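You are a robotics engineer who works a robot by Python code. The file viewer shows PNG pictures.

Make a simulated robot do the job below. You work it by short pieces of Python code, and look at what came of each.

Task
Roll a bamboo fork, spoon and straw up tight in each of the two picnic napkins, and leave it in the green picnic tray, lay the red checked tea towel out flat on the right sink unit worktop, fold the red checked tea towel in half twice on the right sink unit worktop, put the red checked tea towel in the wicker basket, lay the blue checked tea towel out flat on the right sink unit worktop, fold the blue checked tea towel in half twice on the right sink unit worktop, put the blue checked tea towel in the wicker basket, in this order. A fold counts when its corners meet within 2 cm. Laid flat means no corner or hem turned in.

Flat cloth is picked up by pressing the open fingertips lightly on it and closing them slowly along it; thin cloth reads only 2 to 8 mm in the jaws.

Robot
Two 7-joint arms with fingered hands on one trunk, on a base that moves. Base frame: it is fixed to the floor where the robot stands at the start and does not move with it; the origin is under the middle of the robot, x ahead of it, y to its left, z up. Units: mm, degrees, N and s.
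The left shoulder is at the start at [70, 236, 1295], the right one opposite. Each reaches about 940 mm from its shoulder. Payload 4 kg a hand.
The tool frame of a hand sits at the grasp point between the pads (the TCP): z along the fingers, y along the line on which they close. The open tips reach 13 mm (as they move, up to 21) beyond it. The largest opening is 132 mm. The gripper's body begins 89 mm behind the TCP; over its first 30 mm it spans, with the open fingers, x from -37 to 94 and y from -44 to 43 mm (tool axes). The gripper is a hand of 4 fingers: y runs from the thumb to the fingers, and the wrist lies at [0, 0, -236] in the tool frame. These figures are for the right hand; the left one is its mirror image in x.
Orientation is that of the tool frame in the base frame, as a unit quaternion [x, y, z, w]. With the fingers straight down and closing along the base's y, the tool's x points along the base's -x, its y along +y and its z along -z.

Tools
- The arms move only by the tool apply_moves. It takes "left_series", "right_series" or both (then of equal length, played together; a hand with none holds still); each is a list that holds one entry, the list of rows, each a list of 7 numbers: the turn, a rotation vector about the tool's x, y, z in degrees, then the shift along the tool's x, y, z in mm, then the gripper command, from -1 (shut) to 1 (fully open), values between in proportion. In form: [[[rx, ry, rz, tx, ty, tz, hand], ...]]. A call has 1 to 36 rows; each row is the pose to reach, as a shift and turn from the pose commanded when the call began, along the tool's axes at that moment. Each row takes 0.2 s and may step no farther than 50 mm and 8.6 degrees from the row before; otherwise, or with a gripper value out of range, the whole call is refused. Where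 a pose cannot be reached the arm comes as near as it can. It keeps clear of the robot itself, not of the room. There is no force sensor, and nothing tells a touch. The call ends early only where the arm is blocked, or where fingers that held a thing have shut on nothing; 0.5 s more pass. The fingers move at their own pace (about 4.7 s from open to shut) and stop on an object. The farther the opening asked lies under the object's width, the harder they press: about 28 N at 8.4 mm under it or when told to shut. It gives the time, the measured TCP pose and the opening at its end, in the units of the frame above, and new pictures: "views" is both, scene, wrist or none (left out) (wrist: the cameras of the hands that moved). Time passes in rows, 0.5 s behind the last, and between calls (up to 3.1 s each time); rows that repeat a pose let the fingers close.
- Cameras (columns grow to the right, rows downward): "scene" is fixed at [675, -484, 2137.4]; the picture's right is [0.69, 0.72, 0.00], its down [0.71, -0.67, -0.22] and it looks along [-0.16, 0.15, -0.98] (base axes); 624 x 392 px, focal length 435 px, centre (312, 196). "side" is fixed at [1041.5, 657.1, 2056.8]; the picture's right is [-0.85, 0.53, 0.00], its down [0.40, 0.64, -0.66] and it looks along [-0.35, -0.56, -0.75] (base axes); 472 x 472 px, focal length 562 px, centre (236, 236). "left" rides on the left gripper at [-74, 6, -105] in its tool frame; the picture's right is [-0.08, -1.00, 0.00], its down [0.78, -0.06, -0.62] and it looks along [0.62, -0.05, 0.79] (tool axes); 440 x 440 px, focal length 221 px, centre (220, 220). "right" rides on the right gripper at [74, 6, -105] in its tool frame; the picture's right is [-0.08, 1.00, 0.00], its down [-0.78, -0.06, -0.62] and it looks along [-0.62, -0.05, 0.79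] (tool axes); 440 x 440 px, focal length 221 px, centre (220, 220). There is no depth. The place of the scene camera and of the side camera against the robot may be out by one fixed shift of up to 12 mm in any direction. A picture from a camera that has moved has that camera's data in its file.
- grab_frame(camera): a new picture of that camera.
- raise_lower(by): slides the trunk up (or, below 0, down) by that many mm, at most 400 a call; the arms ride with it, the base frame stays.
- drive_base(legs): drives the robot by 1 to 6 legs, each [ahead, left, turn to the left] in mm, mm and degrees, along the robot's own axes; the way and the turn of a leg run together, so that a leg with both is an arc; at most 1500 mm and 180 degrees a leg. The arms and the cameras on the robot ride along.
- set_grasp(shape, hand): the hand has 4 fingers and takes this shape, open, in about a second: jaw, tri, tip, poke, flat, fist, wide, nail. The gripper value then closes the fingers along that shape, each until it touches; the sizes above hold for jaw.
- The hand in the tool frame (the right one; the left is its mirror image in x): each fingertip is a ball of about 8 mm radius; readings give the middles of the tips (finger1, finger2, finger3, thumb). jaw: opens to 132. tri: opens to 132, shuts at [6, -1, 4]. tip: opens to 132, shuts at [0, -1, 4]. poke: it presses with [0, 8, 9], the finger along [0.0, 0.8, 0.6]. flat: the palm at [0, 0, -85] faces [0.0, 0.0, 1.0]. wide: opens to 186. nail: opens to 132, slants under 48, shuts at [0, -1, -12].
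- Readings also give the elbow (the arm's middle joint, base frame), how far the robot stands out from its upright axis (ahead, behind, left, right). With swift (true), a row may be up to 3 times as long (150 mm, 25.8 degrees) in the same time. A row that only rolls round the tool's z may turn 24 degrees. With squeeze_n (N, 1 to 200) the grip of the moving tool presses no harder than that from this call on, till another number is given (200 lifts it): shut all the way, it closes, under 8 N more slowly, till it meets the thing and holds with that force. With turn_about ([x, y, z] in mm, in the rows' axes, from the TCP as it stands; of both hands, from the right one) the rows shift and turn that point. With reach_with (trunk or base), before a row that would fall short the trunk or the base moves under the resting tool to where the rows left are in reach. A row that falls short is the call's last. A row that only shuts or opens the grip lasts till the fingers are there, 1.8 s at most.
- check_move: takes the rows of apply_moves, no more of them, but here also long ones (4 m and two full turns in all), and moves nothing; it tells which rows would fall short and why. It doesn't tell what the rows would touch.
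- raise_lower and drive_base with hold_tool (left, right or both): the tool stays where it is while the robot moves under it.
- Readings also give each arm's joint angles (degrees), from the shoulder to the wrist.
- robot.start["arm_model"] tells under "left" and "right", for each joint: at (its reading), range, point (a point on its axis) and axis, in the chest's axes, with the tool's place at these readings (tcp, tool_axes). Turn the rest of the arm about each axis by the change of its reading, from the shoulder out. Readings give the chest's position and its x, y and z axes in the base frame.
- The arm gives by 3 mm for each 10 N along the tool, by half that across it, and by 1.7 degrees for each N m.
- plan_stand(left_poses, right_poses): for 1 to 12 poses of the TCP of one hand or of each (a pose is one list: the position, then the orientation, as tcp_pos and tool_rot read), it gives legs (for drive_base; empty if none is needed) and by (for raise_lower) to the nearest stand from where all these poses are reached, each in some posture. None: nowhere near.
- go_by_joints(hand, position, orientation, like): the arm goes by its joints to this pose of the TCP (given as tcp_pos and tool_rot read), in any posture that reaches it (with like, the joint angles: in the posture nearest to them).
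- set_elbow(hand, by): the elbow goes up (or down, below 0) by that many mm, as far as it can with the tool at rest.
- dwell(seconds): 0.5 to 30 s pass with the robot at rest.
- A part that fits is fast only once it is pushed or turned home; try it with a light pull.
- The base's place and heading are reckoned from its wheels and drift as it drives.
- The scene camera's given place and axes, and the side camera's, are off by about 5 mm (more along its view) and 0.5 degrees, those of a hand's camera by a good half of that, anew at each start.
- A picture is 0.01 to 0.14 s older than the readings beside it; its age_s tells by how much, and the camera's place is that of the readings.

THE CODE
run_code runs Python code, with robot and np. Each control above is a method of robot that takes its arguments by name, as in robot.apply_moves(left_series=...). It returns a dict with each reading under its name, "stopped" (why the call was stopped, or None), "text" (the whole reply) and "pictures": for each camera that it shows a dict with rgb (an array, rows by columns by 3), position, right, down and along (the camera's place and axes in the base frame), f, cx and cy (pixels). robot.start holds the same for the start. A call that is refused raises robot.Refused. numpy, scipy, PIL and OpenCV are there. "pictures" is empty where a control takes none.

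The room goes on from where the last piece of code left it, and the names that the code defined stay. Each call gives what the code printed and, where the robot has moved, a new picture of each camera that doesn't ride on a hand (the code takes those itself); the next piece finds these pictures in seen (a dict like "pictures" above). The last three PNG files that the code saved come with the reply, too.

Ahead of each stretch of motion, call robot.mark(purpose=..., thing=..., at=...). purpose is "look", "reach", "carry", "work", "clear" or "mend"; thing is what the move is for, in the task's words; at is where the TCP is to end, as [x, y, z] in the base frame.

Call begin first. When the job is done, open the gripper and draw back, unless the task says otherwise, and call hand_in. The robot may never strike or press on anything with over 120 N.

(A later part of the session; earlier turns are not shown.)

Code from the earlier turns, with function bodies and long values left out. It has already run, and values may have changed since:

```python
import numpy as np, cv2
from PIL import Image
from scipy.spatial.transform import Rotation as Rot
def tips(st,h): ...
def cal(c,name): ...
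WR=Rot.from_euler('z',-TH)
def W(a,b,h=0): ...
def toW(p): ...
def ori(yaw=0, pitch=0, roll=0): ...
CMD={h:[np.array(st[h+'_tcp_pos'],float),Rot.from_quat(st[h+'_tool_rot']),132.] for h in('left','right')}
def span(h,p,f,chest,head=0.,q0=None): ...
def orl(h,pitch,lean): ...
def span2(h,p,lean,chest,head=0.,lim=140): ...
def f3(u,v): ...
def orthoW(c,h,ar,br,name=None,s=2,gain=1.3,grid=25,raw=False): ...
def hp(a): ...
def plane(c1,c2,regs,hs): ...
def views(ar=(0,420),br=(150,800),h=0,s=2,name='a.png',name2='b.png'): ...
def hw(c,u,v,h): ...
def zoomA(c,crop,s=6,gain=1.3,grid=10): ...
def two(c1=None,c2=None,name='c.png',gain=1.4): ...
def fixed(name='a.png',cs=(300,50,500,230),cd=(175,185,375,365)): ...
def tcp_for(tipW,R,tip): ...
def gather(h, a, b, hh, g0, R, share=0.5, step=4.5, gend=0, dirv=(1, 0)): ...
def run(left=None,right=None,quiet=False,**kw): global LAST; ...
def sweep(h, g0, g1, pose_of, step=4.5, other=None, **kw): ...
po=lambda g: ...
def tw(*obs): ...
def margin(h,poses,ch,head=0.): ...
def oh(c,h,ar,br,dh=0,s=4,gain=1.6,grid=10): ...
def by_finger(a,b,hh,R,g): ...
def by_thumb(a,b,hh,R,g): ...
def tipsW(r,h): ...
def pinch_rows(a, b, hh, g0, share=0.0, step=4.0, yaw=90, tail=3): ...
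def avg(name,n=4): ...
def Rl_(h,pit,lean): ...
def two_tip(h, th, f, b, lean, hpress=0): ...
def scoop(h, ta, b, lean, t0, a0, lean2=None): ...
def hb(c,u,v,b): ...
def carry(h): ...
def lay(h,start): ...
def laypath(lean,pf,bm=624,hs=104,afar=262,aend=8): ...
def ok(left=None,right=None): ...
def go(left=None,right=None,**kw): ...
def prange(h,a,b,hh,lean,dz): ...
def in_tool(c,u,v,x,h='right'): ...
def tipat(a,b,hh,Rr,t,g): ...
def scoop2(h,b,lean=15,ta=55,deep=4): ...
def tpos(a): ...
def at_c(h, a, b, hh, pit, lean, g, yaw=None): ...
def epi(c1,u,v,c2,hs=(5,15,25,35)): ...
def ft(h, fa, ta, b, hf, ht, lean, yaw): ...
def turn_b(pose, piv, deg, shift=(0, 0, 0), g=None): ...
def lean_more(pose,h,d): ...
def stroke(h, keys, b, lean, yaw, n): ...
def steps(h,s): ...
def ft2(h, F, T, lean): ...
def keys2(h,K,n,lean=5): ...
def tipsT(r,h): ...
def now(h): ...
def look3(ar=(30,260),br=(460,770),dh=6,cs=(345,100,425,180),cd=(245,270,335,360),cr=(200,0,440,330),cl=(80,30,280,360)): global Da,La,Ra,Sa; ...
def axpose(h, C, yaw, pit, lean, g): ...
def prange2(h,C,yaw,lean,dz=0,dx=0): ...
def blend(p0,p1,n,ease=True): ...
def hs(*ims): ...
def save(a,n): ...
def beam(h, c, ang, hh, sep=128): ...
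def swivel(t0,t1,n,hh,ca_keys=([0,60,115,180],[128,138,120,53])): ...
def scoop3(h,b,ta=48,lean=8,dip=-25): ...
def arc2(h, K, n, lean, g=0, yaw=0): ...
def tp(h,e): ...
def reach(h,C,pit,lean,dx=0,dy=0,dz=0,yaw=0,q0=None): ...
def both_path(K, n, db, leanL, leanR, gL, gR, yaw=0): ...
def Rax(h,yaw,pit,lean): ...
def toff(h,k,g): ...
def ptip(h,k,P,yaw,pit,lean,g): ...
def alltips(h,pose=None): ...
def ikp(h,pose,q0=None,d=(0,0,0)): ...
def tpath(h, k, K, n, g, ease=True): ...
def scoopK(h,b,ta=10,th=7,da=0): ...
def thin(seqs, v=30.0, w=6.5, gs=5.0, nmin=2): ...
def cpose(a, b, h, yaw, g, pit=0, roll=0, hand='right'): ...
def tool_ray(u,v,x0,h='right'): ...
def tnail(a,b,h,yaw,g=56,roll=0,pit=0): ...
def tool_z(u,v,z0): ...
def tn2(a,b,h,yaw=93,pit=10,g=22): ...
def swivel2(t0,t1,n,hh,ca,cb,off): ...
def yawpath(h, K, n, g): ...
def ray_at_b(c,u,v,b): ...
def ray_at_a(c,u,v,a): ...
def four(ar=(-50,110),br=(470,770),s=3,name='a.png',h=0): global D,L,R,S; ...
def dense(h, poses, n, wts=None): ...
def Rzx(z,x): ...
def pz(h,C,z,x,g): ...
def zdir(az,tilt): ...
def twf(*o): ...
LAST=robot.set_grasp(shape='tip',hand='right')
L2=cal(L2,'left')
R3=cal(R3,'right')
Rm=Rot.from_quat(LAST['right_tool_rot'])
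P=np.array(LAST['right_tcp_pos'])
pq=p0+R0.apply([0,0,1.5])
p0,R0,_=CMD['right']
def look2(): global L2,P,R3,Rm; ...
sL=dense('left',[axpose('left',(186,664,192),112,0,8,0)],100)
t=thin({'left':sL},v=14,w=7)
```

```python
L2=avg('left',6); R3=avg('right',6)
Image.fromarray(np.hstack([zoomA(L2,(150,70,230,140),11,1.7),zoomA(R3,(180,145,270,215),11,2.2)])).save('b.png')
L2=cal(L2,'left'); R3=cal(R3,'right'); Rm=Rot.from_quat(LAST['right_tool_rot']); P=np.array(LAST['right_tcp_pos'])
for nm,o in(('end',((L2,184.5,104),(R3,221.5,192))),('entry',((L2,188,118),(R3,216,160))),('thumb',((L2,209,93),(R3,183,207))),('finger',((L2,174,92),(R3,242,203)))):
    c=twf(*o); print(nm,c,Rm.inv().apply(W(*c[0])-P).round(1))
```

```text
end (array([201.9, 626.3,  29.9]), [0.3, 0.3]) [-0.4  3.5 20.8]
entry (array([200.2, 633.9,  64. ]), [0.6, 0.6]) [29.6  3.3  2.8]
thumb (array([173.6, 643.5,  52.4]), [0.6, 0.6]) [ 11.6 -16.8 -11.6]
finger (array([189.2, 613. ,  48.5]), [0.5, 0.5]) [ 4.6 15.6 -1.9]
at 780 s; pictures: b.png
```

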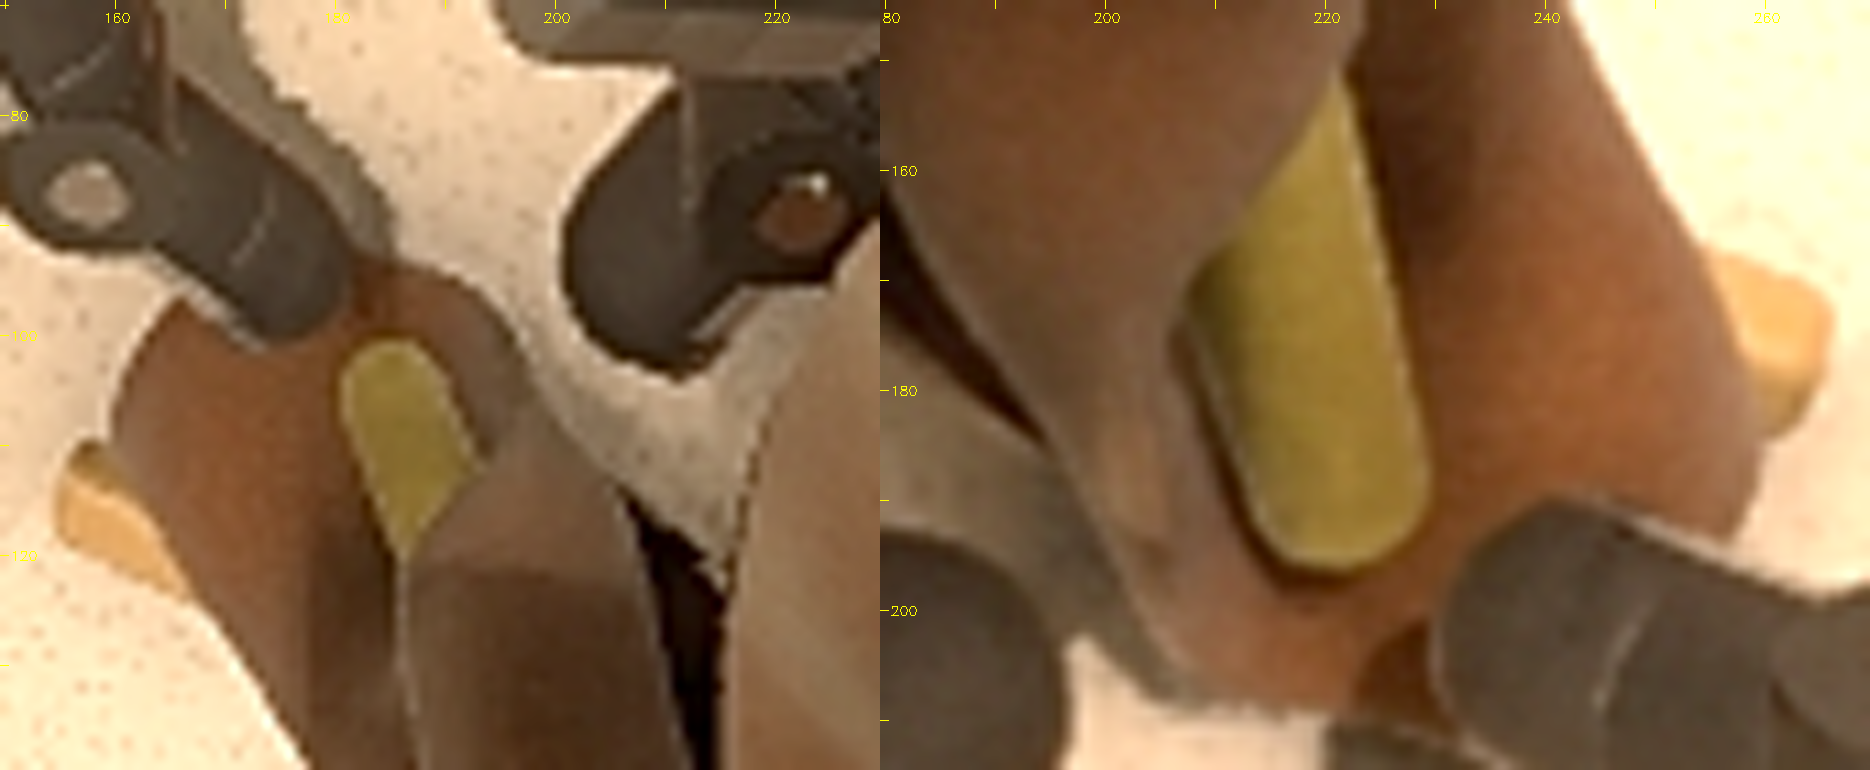

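```python
p0,R0,_=CMD['right']; pb=p0+R0.apply([4,2,-30])
r=go(right=blend(CMD['right'],(pb,R0,19),3),quiet=True)
LAST=robot.set_grasp(shape='nail',hand='right'); CMD['right'][2]=132.
r=go(right=[(pb,R0,g) for g in(82,35,18)])
R,L=two()
```

```text
right W [160.7 619.1  60.4] err [-0.3 -1.4  0.3] rot err [-0.   0.2 -0. ] gap 18.9 nail
   tips [[23.1, 101.4, -12.2], [-0.2, 16.3, -10.9], [-23.2, 100.1, -9.7], [0.1, -19.6, -13.5]] tip h [107.6  69.5  67.9  63.4]
   q [101.2, -9.7, -126.0, 110.5, -80.8, -54.9, -68.6] elbow [405.1, -152.0, 1342.9]
t 787.7 chest [5.1, 0.7, 1294.3] stopped None
at 788 s; pictures: scene, side, c.png
```

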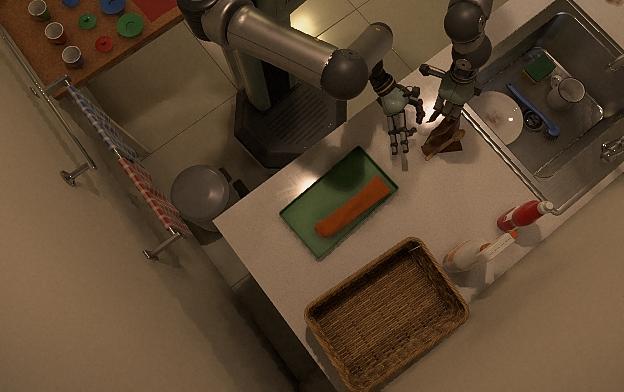

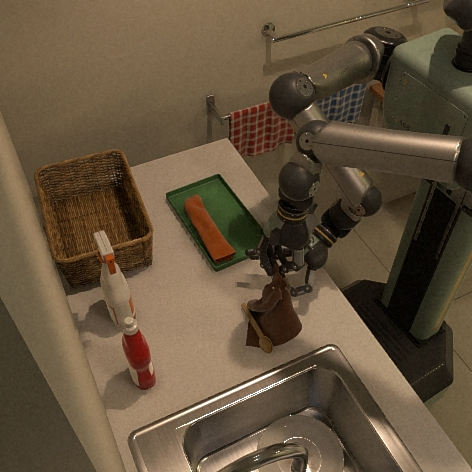

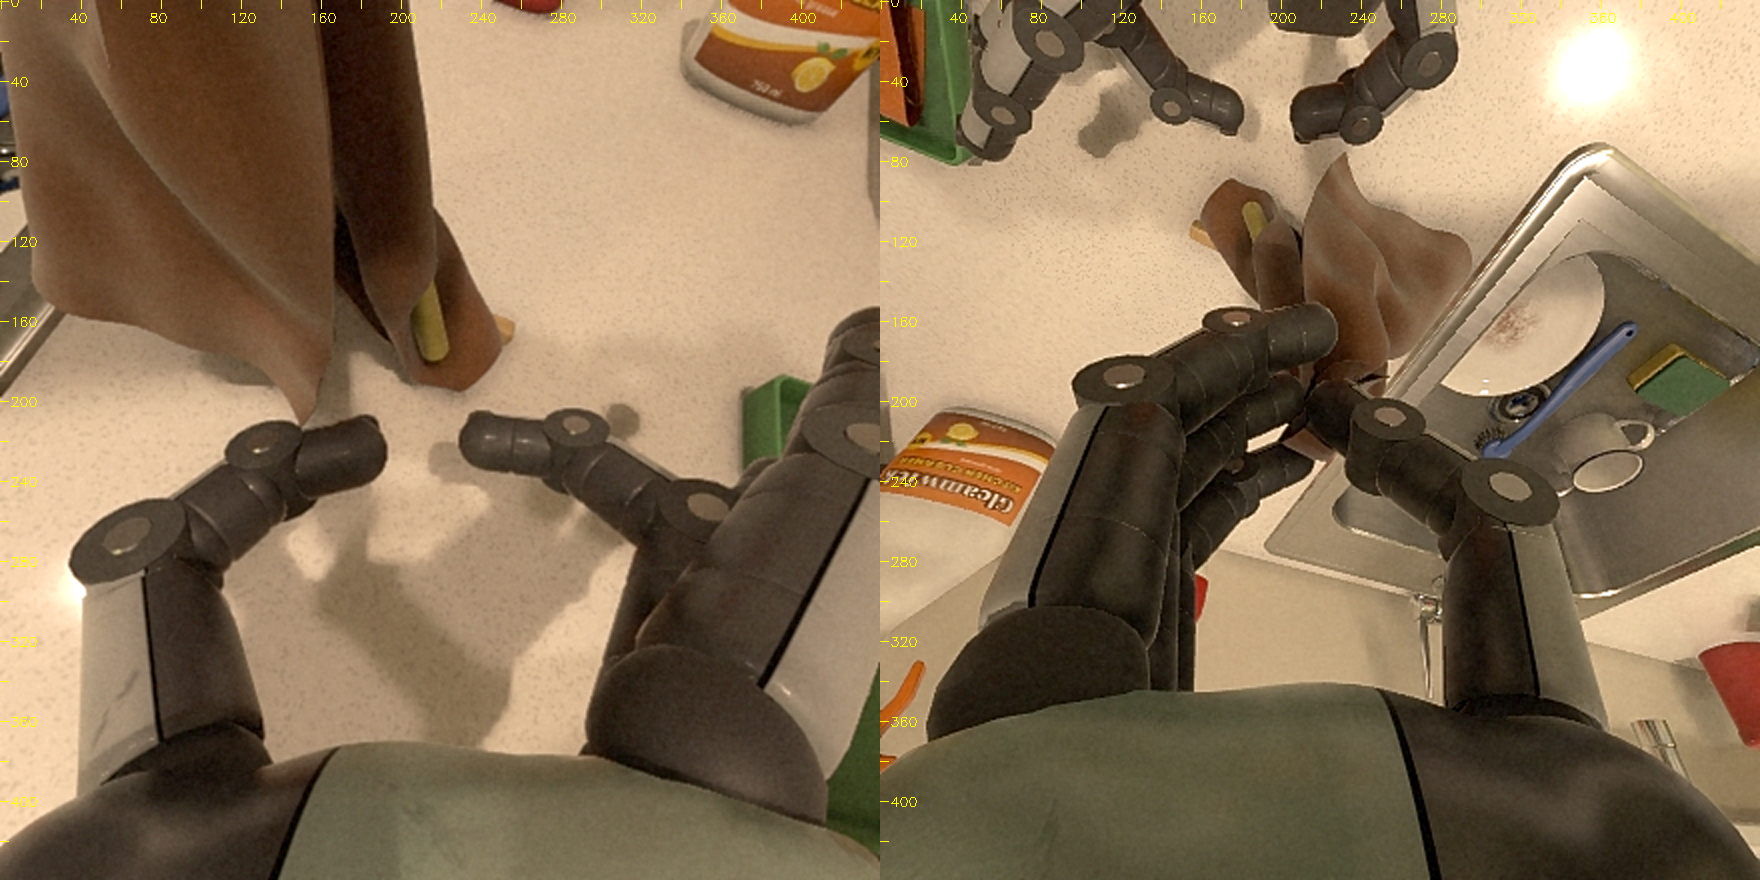

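```python
pR=(W(135,575,75),ori(45,0,-7),19.)
print(WR.inv().apply(pR[1].apply([1,0,0])).round(2),ikp('right',pR,q0=[110,10,-120,105,-60,15,40]))
sR=dense('right',[pz('right',(135,595,80),zdir(5,60),(1,-0.5,0.5),19),pz('right',(128,578,84),zdir(20,82),(0.2,-1,0),19),pR],240)
sL=dense('left',[axpose('left',(222,684,165),114,0,8,0),axpose('left',(258,712,112),110,0,8,0)],240)
t=thin({'left':sL,'right':sR},v=20,w=7.5); print(len(t['left']),ok(**t))
```

```text
[-0.71 -0.7  -0.09] (0.0, 20, array([ 105.,   14., -111.,   95.,  -64.,   14.,   43.]))
24 True
at 788 s; pictures: scene, side
```

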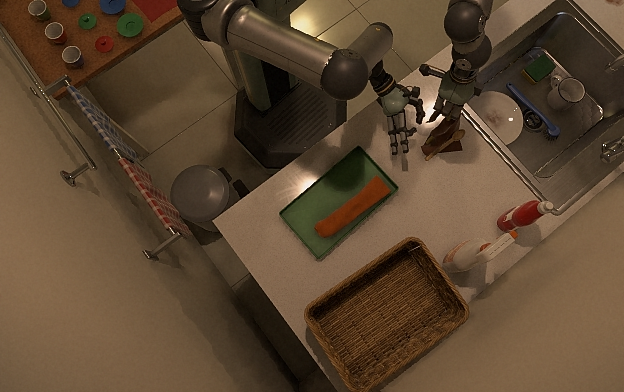

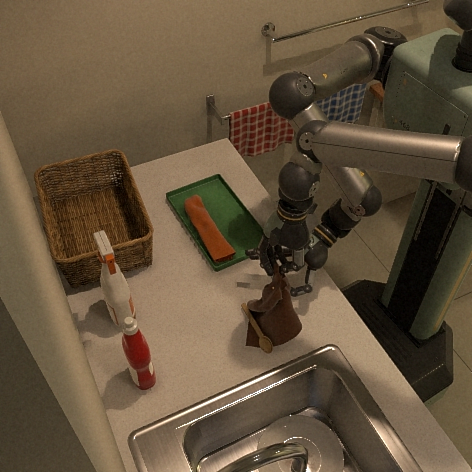

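```python
r=go(**t)
R,L=two(); S,D=fixed(cs=(380,70,510,200),cd=(200,250,330,380))
```

```text
left W [257.9 710.1 114.5] err [ 0.1 -0.7  0. ] rot err [-0.  -0.3 -0.1] gap 2.4 jaw
   tips [[-22.9, 4.7, 3.5], [-0.5, 12.2, 5.9], [23.2, 7.0, 3.4], [0.4, -6.1, 1.8]] tip h [108.  108.6 114.3 112.8]
   q [112.9, 12.5, -124.9, 75.2, -64.6, 21.2, 77.1] elbow [393.9, 285.0, 1412.1]
right W [135.1 574.8  75.3] err [ 0.1 -0.2  0.3] rot err [-0.2 -0.2  0. ] gap 18.9 nail
   tips [[23.1, 101.4, -12.2], [-0.5, 17.9, -10.8], [-23.5, 102.0, -11.6], [-0.2, -18.7, -13.4]] tip h [94.4 87.7 98.  86.9]
   q [102.6, 15.3, -106.6, 95.4, -68.4, 11.1, 41.8] elbow [406.9, -298.0, 1360.9]
t 793.6 chest [5.8, 0.2, 1294.0] stopped None
at 794 s; pictures: scene, side, c.png, a.png
```

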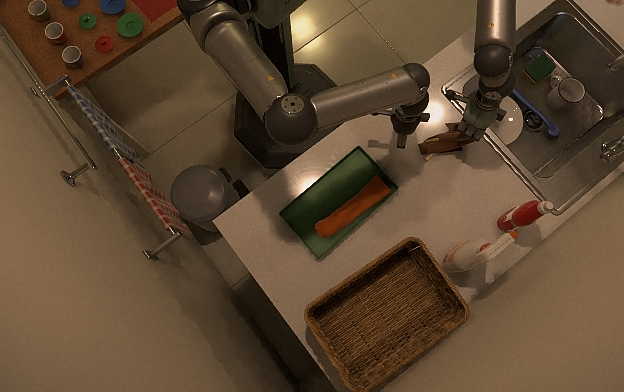

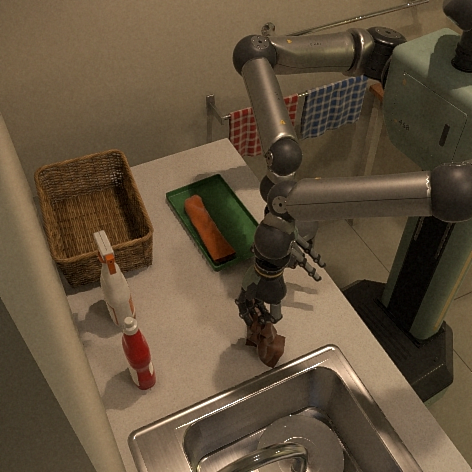

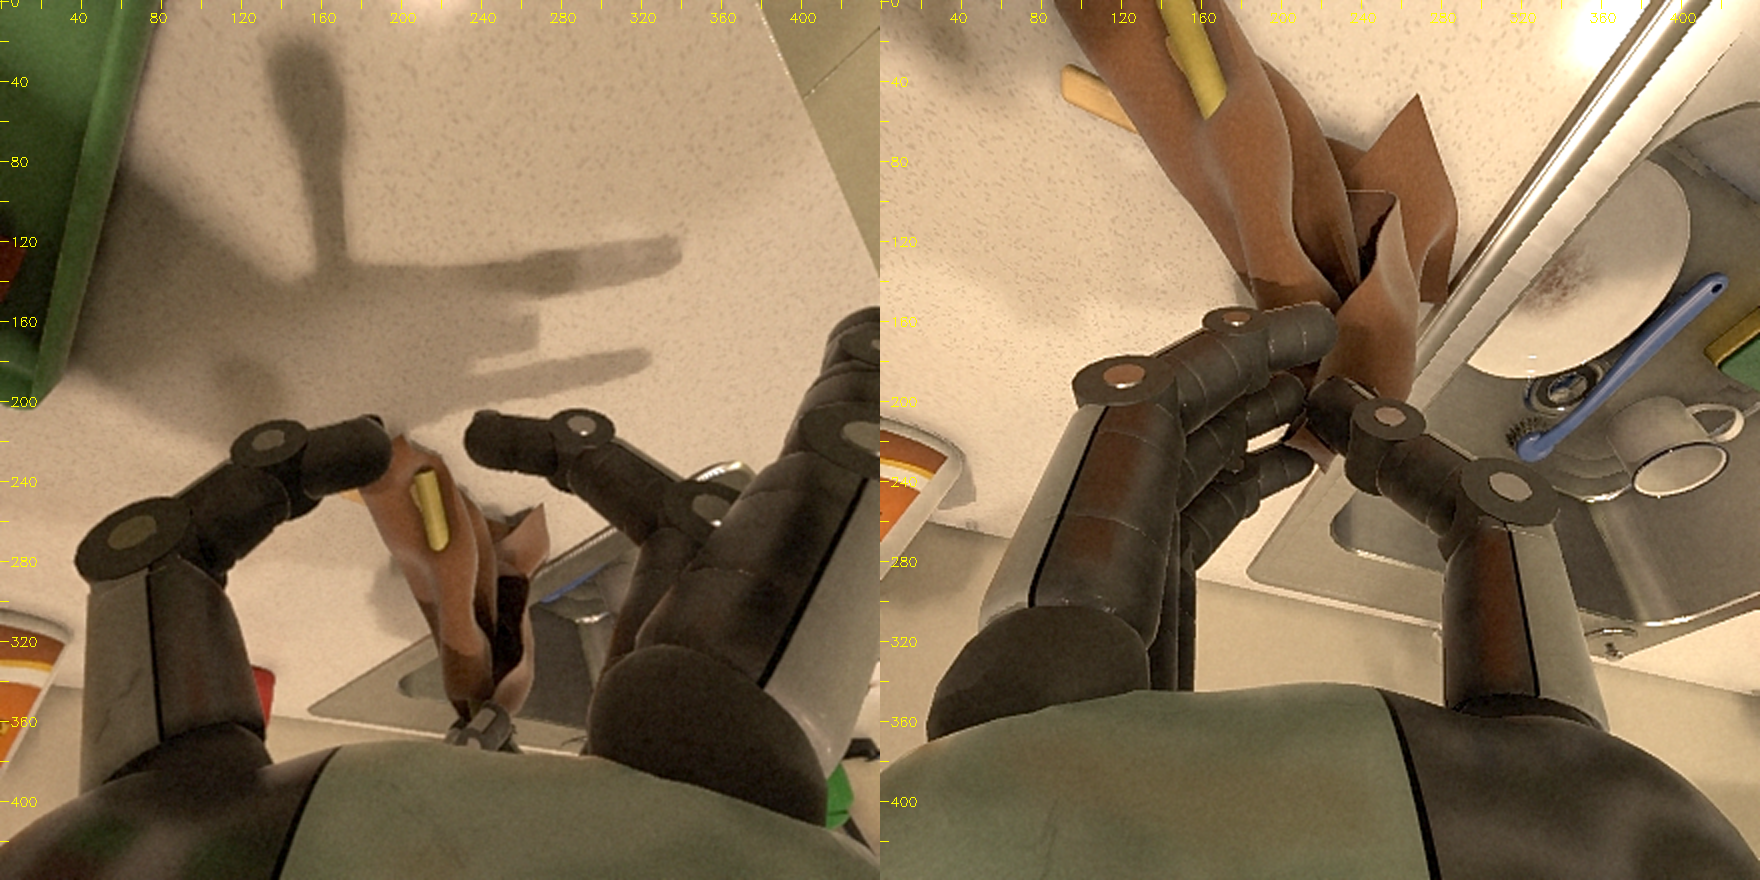

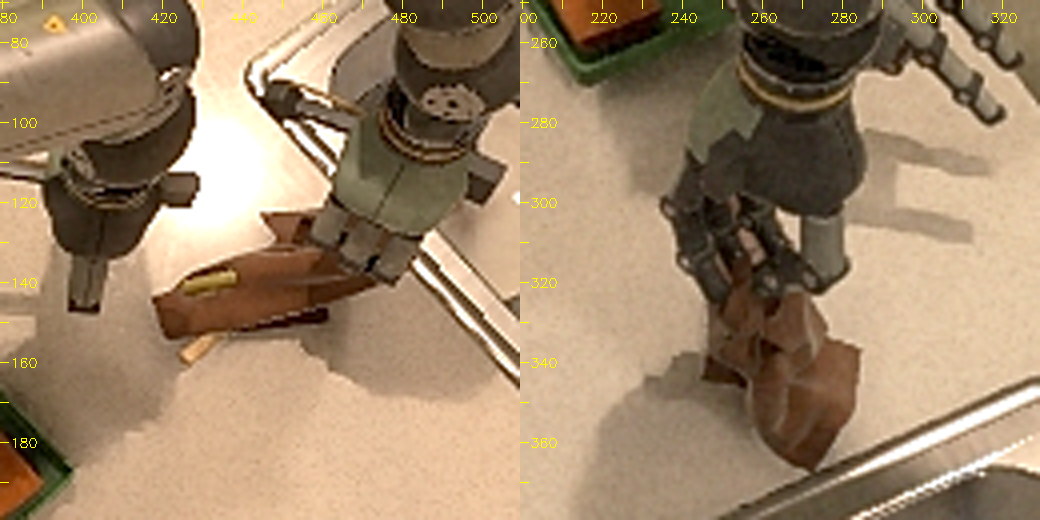

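```python
sL=dense('left',[axpose('left',(276,738,78),85,0,10,0),axpose('left',(286,752,54),45,0,12,0)],100)
t=thin({'left':sL},v=14,w=7)
r=go(**t)
R,L=two(); S,D=fixed(cs=(380,70,510,200),cd=(200,250,330,380))
```

```text
left W [285.2 751.7  57.5] err [ 0.6 -0.3  1.1] rot err [-0.   0.2 -0. ] gap 2.4 jaw
   tips [[-22.9, 4.7, 3.5], [-0.5, 12.2, 5.9], [23.2, 7.0, 3.4], [0.4, -6.1, 1.8]] tip h [49.2 51.6 59.1 55.8]
   q [106.3, 20.8, -128.0, 70.8, -50.5, 23.7, 5.5] elbow [395.9, 336.0, 1368.9]
t 796.6 chest [5.8, 0.5, 1294.2] stopped None
at 797 s; pictures: scene, side, c.png, a.png
```

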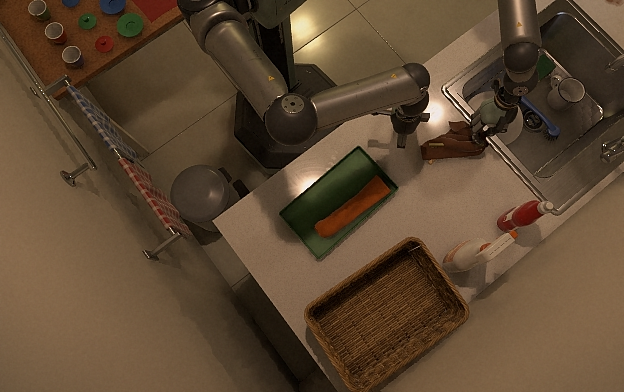

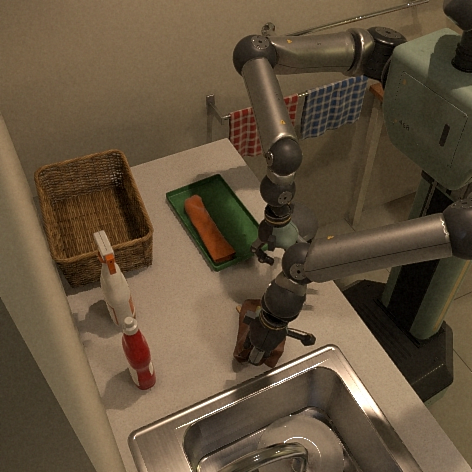

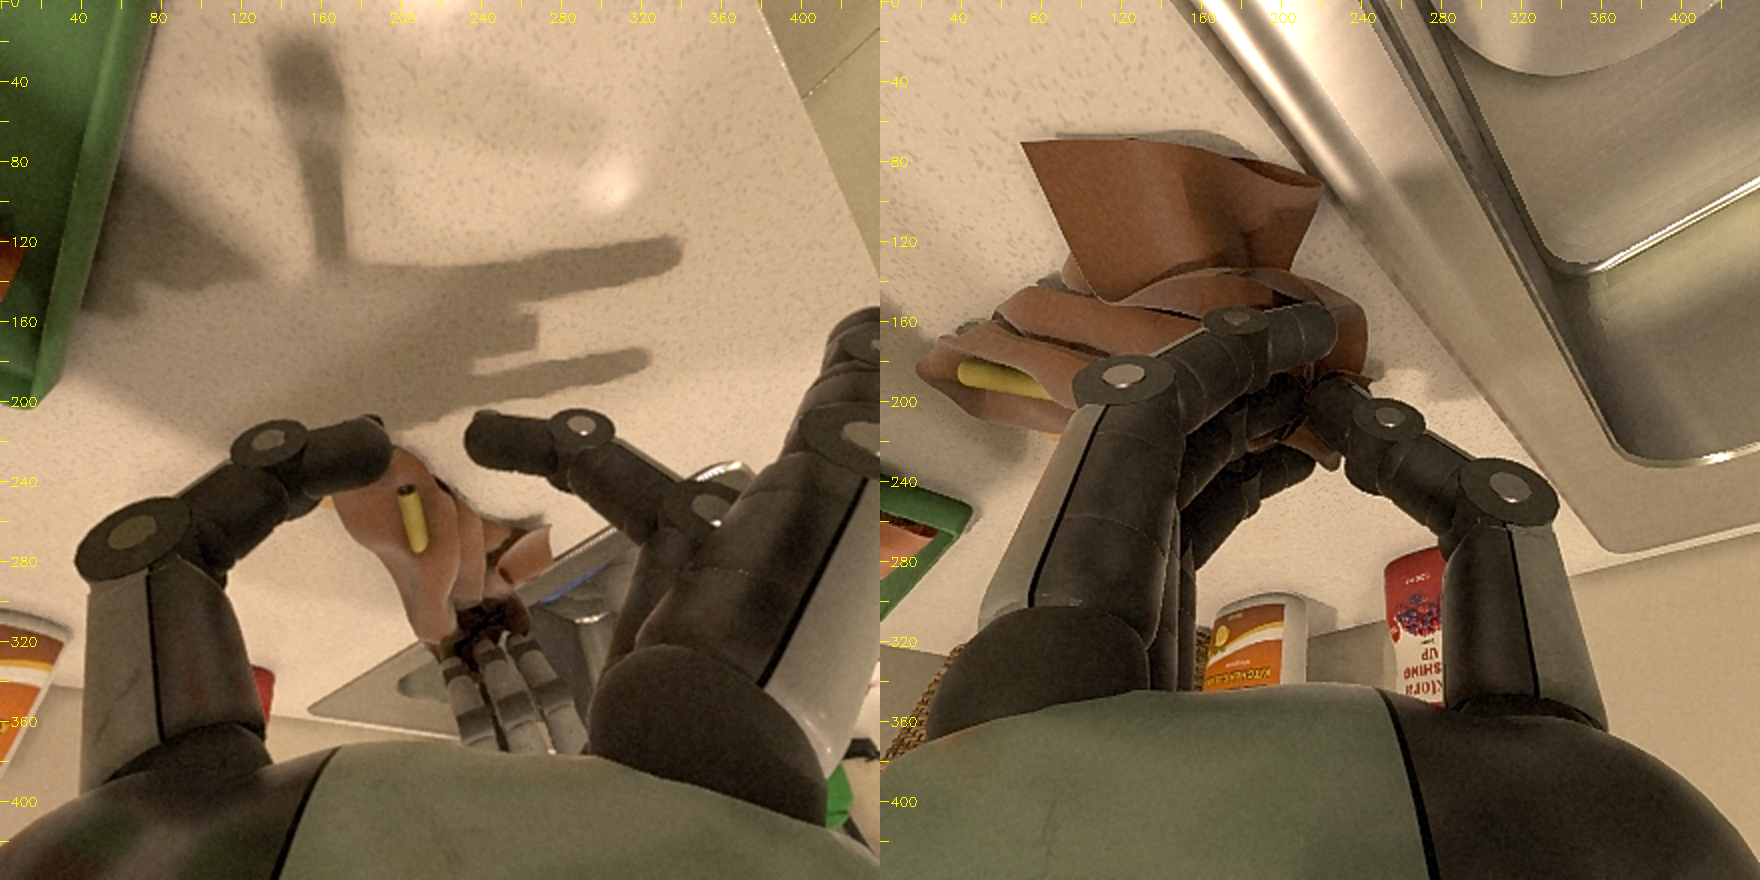

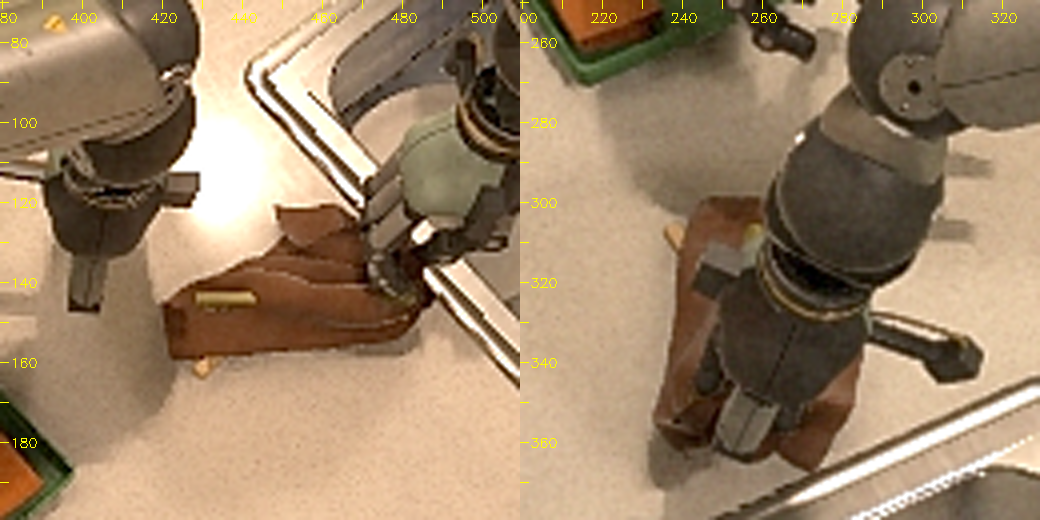

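```python
Sx=cal(avg('scene',6),'scene'); Rx=cal(avg('right',4),'right'); Lx=cal(avg('left',4),'left')
e=twf((Rx,202.3,244.5),(Sx,428.5,143.8),(Lx,40,186)); print(e, twf((Rx,202.3,244.5),(Lx,40,186)),twf((Rx,202.3,244.5),(Sx,428.5,143.8)))
n=twf((Rx,208.5,272),(Sx,443,144.3)); print(n)
```

```text
(array([211.3, 629.9,  20.3]), [3.4, 0.9, 2.9]) (array([211.4, 629.2,  19.9]), [3.1, 3.1]) (array([211.7, 627.8,  24.1]), [1.4, 1.4])
(array([239.3, 657.2,  30.8]), [1.1, 1.1])
at 797 s; pictures: none, as the robot has not moved
```

```python
Rn=ori(45,0,-7); Cn=np.array([222.,639.5])
def npose(c,h,g,Rn=Rn): return (W(c[0],c[1],h)-Rn.apply([0,-1,0]),Rn,float(g))
sR=dense('right',[npose(Cn-[25,18],68,19),npose(Cn,42,19)],100)
t=thin({'right':sR},v=20)
robot.mark(purpose='mend',thing='bamboo straw',at=list(map(float,sR[-1][0])))
r=go(**t); R,L=two()
```

```text
right W [221.9 640.4  42.2] err [0.6 0.2 0.1] rot err [-0.1 -0.   0. ] gap 18.9 nail
   tips [[23.1, 101.4, -12.2], [-0.5, 17.9, -10.8], [-23.5, 102.0, -11.6], [-0.2, -18.7, -13.4]] tip h [61.2 54.5 64.7 53.9]
   q [97.8, -2.7, -112.7, 60.0, -66.3, 20.3, 26.9] elbow [413.9, -190.0, 1328.9]
t 798.4 chest [5.9, 0.8, 1294.3] stopped None
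at 798 s; pictures: scene, side, c.png
```

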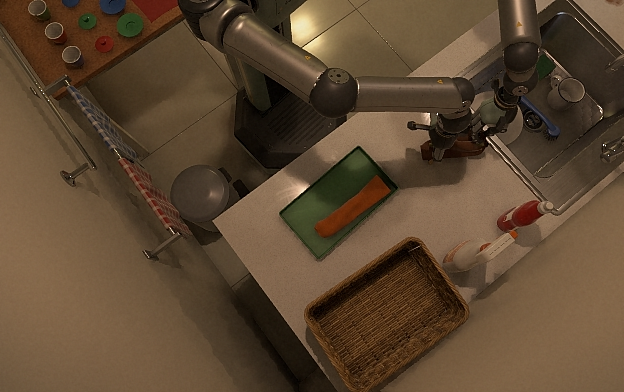

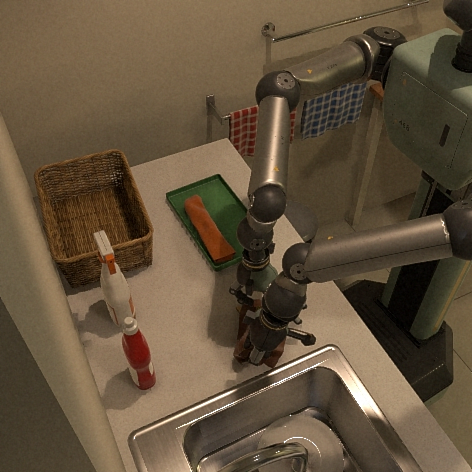

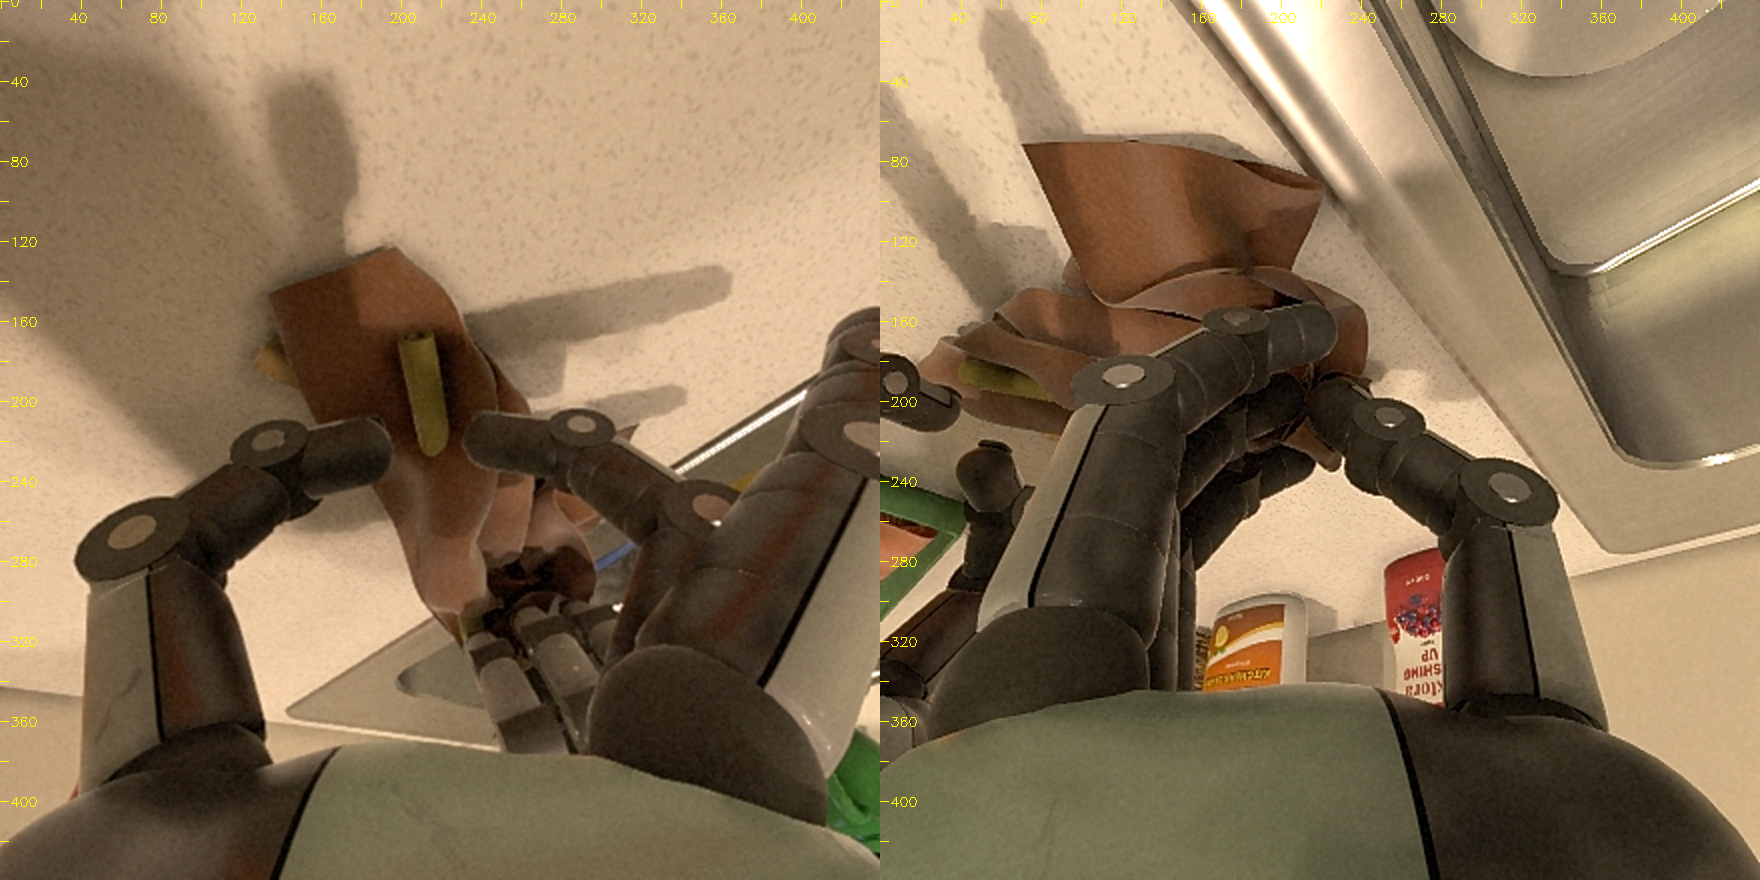

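```python
R2x=cal(avg('right',4),'right')
e=twf((Rx,202.3,244.5),(R2x,208,169)); n=twf((Rx,208.5,272),(R2x,215,223)); print(e,n)
d=(n[0]-e[0]); d/=np.linalg.norm(d); c=e[0]+d*15; print(c, np.degrees(np.arctan2(d[1],d[0])))
tp=toW(tips(LAST,'right')); print(tp.round(1), ((tp[1]+tp[3])/2).round(1))
```

```text
(array([213.9, 629.1,  20.9]), [0.8, 0.8]) (array([240.4, 656.8,  29.7]), [0.0, 0.0])
[224.00636045 639.66400696  24.25607441] 46.268334029614486
[[133.9 693.9  61.2]
 [209.6 652.   54.5]
 [166.4 727.1  64.7]
 [235.2 625.8  53.9]] [222.4 638.9  54.2]
at 798 s; pictures: none, as the robot has not moved
```

```python
Cn=np.array([223.8,639.6])
r=go(right=[npose(Cn,h,19) for h in(35,27,20,15,11.5,9.5)]); R,L=two()
```

```text
right W [223.2 639.9  10.1] err [ 0.1 -0.4  0.5] rot err [-0.1 -0.   0. ] gap 18.9 nail
   tips [[23.1, 101.4, -12.2], [-0.5, 17.9, -10.8], [-23.5, 102.0, -11.6], [-0.2, -18.7, -13.4]] tip h [29.1 22.4 32.6 21.8]
   q [94.5, -3.3, -114.0, 58.0, -64.2, 18.8, 26.0] elbow [415.2, -186.8, 1308.9]
t 800.7 chest [6.1, 1.0, 1294.3] stopped None
at 801 s; pictures: scene, side, c.png
```

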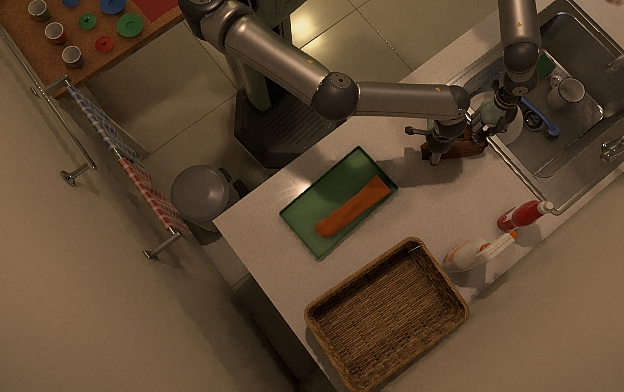

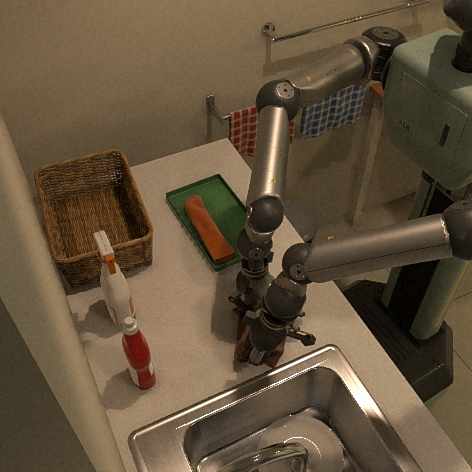

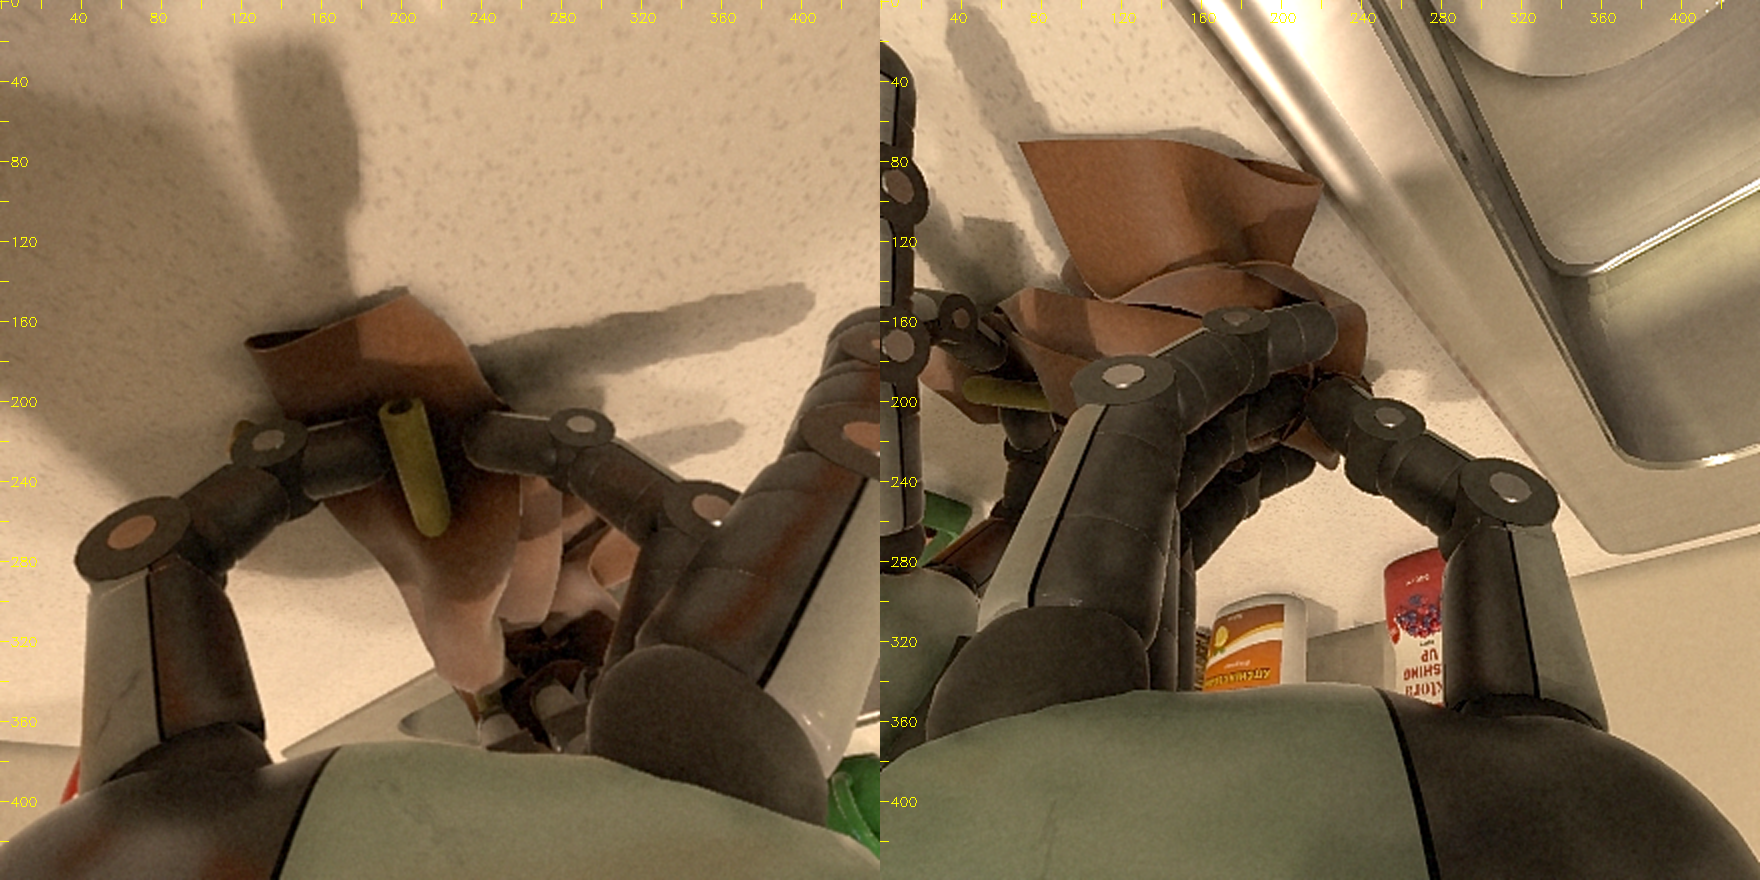

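```python
R3=avg('right',4); L3=avg('left',4)
Image.fromarray(np.hstack([zoomA(R3,(160,180,260,280),8,2.6),zoomA(L3,(10,140,110,240),8,2.2)])).save('b.png')
R3=cal(R3,'right'); L3=cal(L3,'left')
print(twf((R3,200,204),(L3,43,192)), twf((R3,247,222),(L3,52,172)), twf((R3,178,226),(L3,72,210)))
```

```text
(array([215.9, 625.9,  21. ]), [3.7, 3.7]) (array([212. , 654.9,  21.1]), [2.5, 2.5]) (array([237.5, 624.7,  21.8]), [1.2, 1.2])
at 801 s; pictures: b.png
```

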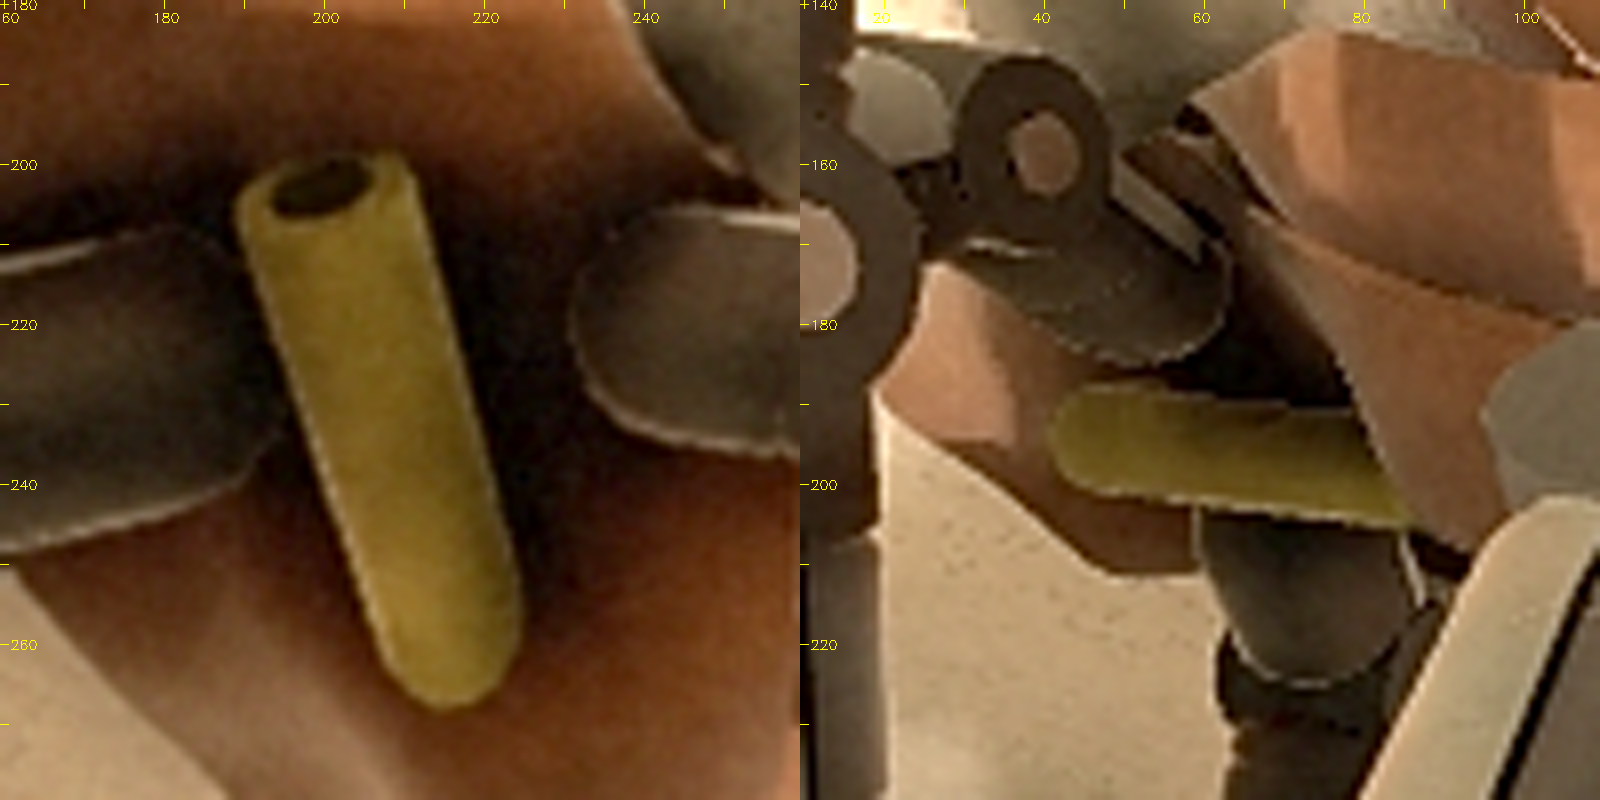

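```python
Cn2=Cn+np.array([2.1,-2.1])
r=go(right=[npose(Cn2,13,17),npose(Cn2,14,12),npose(Cn2,14,2),npose(Cn2,14,2)],squeeze_n=5); R,L=two()
```

```text
right W [225.4 637.9  14.1] err [ 0.2 -0.3  0. ] rot err [-0.1 -0.   0. ] gap 5.7 nail
   tips [[22.6, 101.0, -10.7], [-0.6, 11.4, -10.2], [-22.4, 102.1, -10.9], [-0.5, -11.6, -11.7]] tip h [31.6 25.3 35.8 24.7]
   q [94.9, -3.2, -113.9, 57.8, -64.5, 19.2, 25.7] elbow [415.0, -187.9, 1310.8]
t 802.4 chest [6.0, 1.0, 1294.3] stopped None
at 803 s; pictures: scene, side, c.png
```

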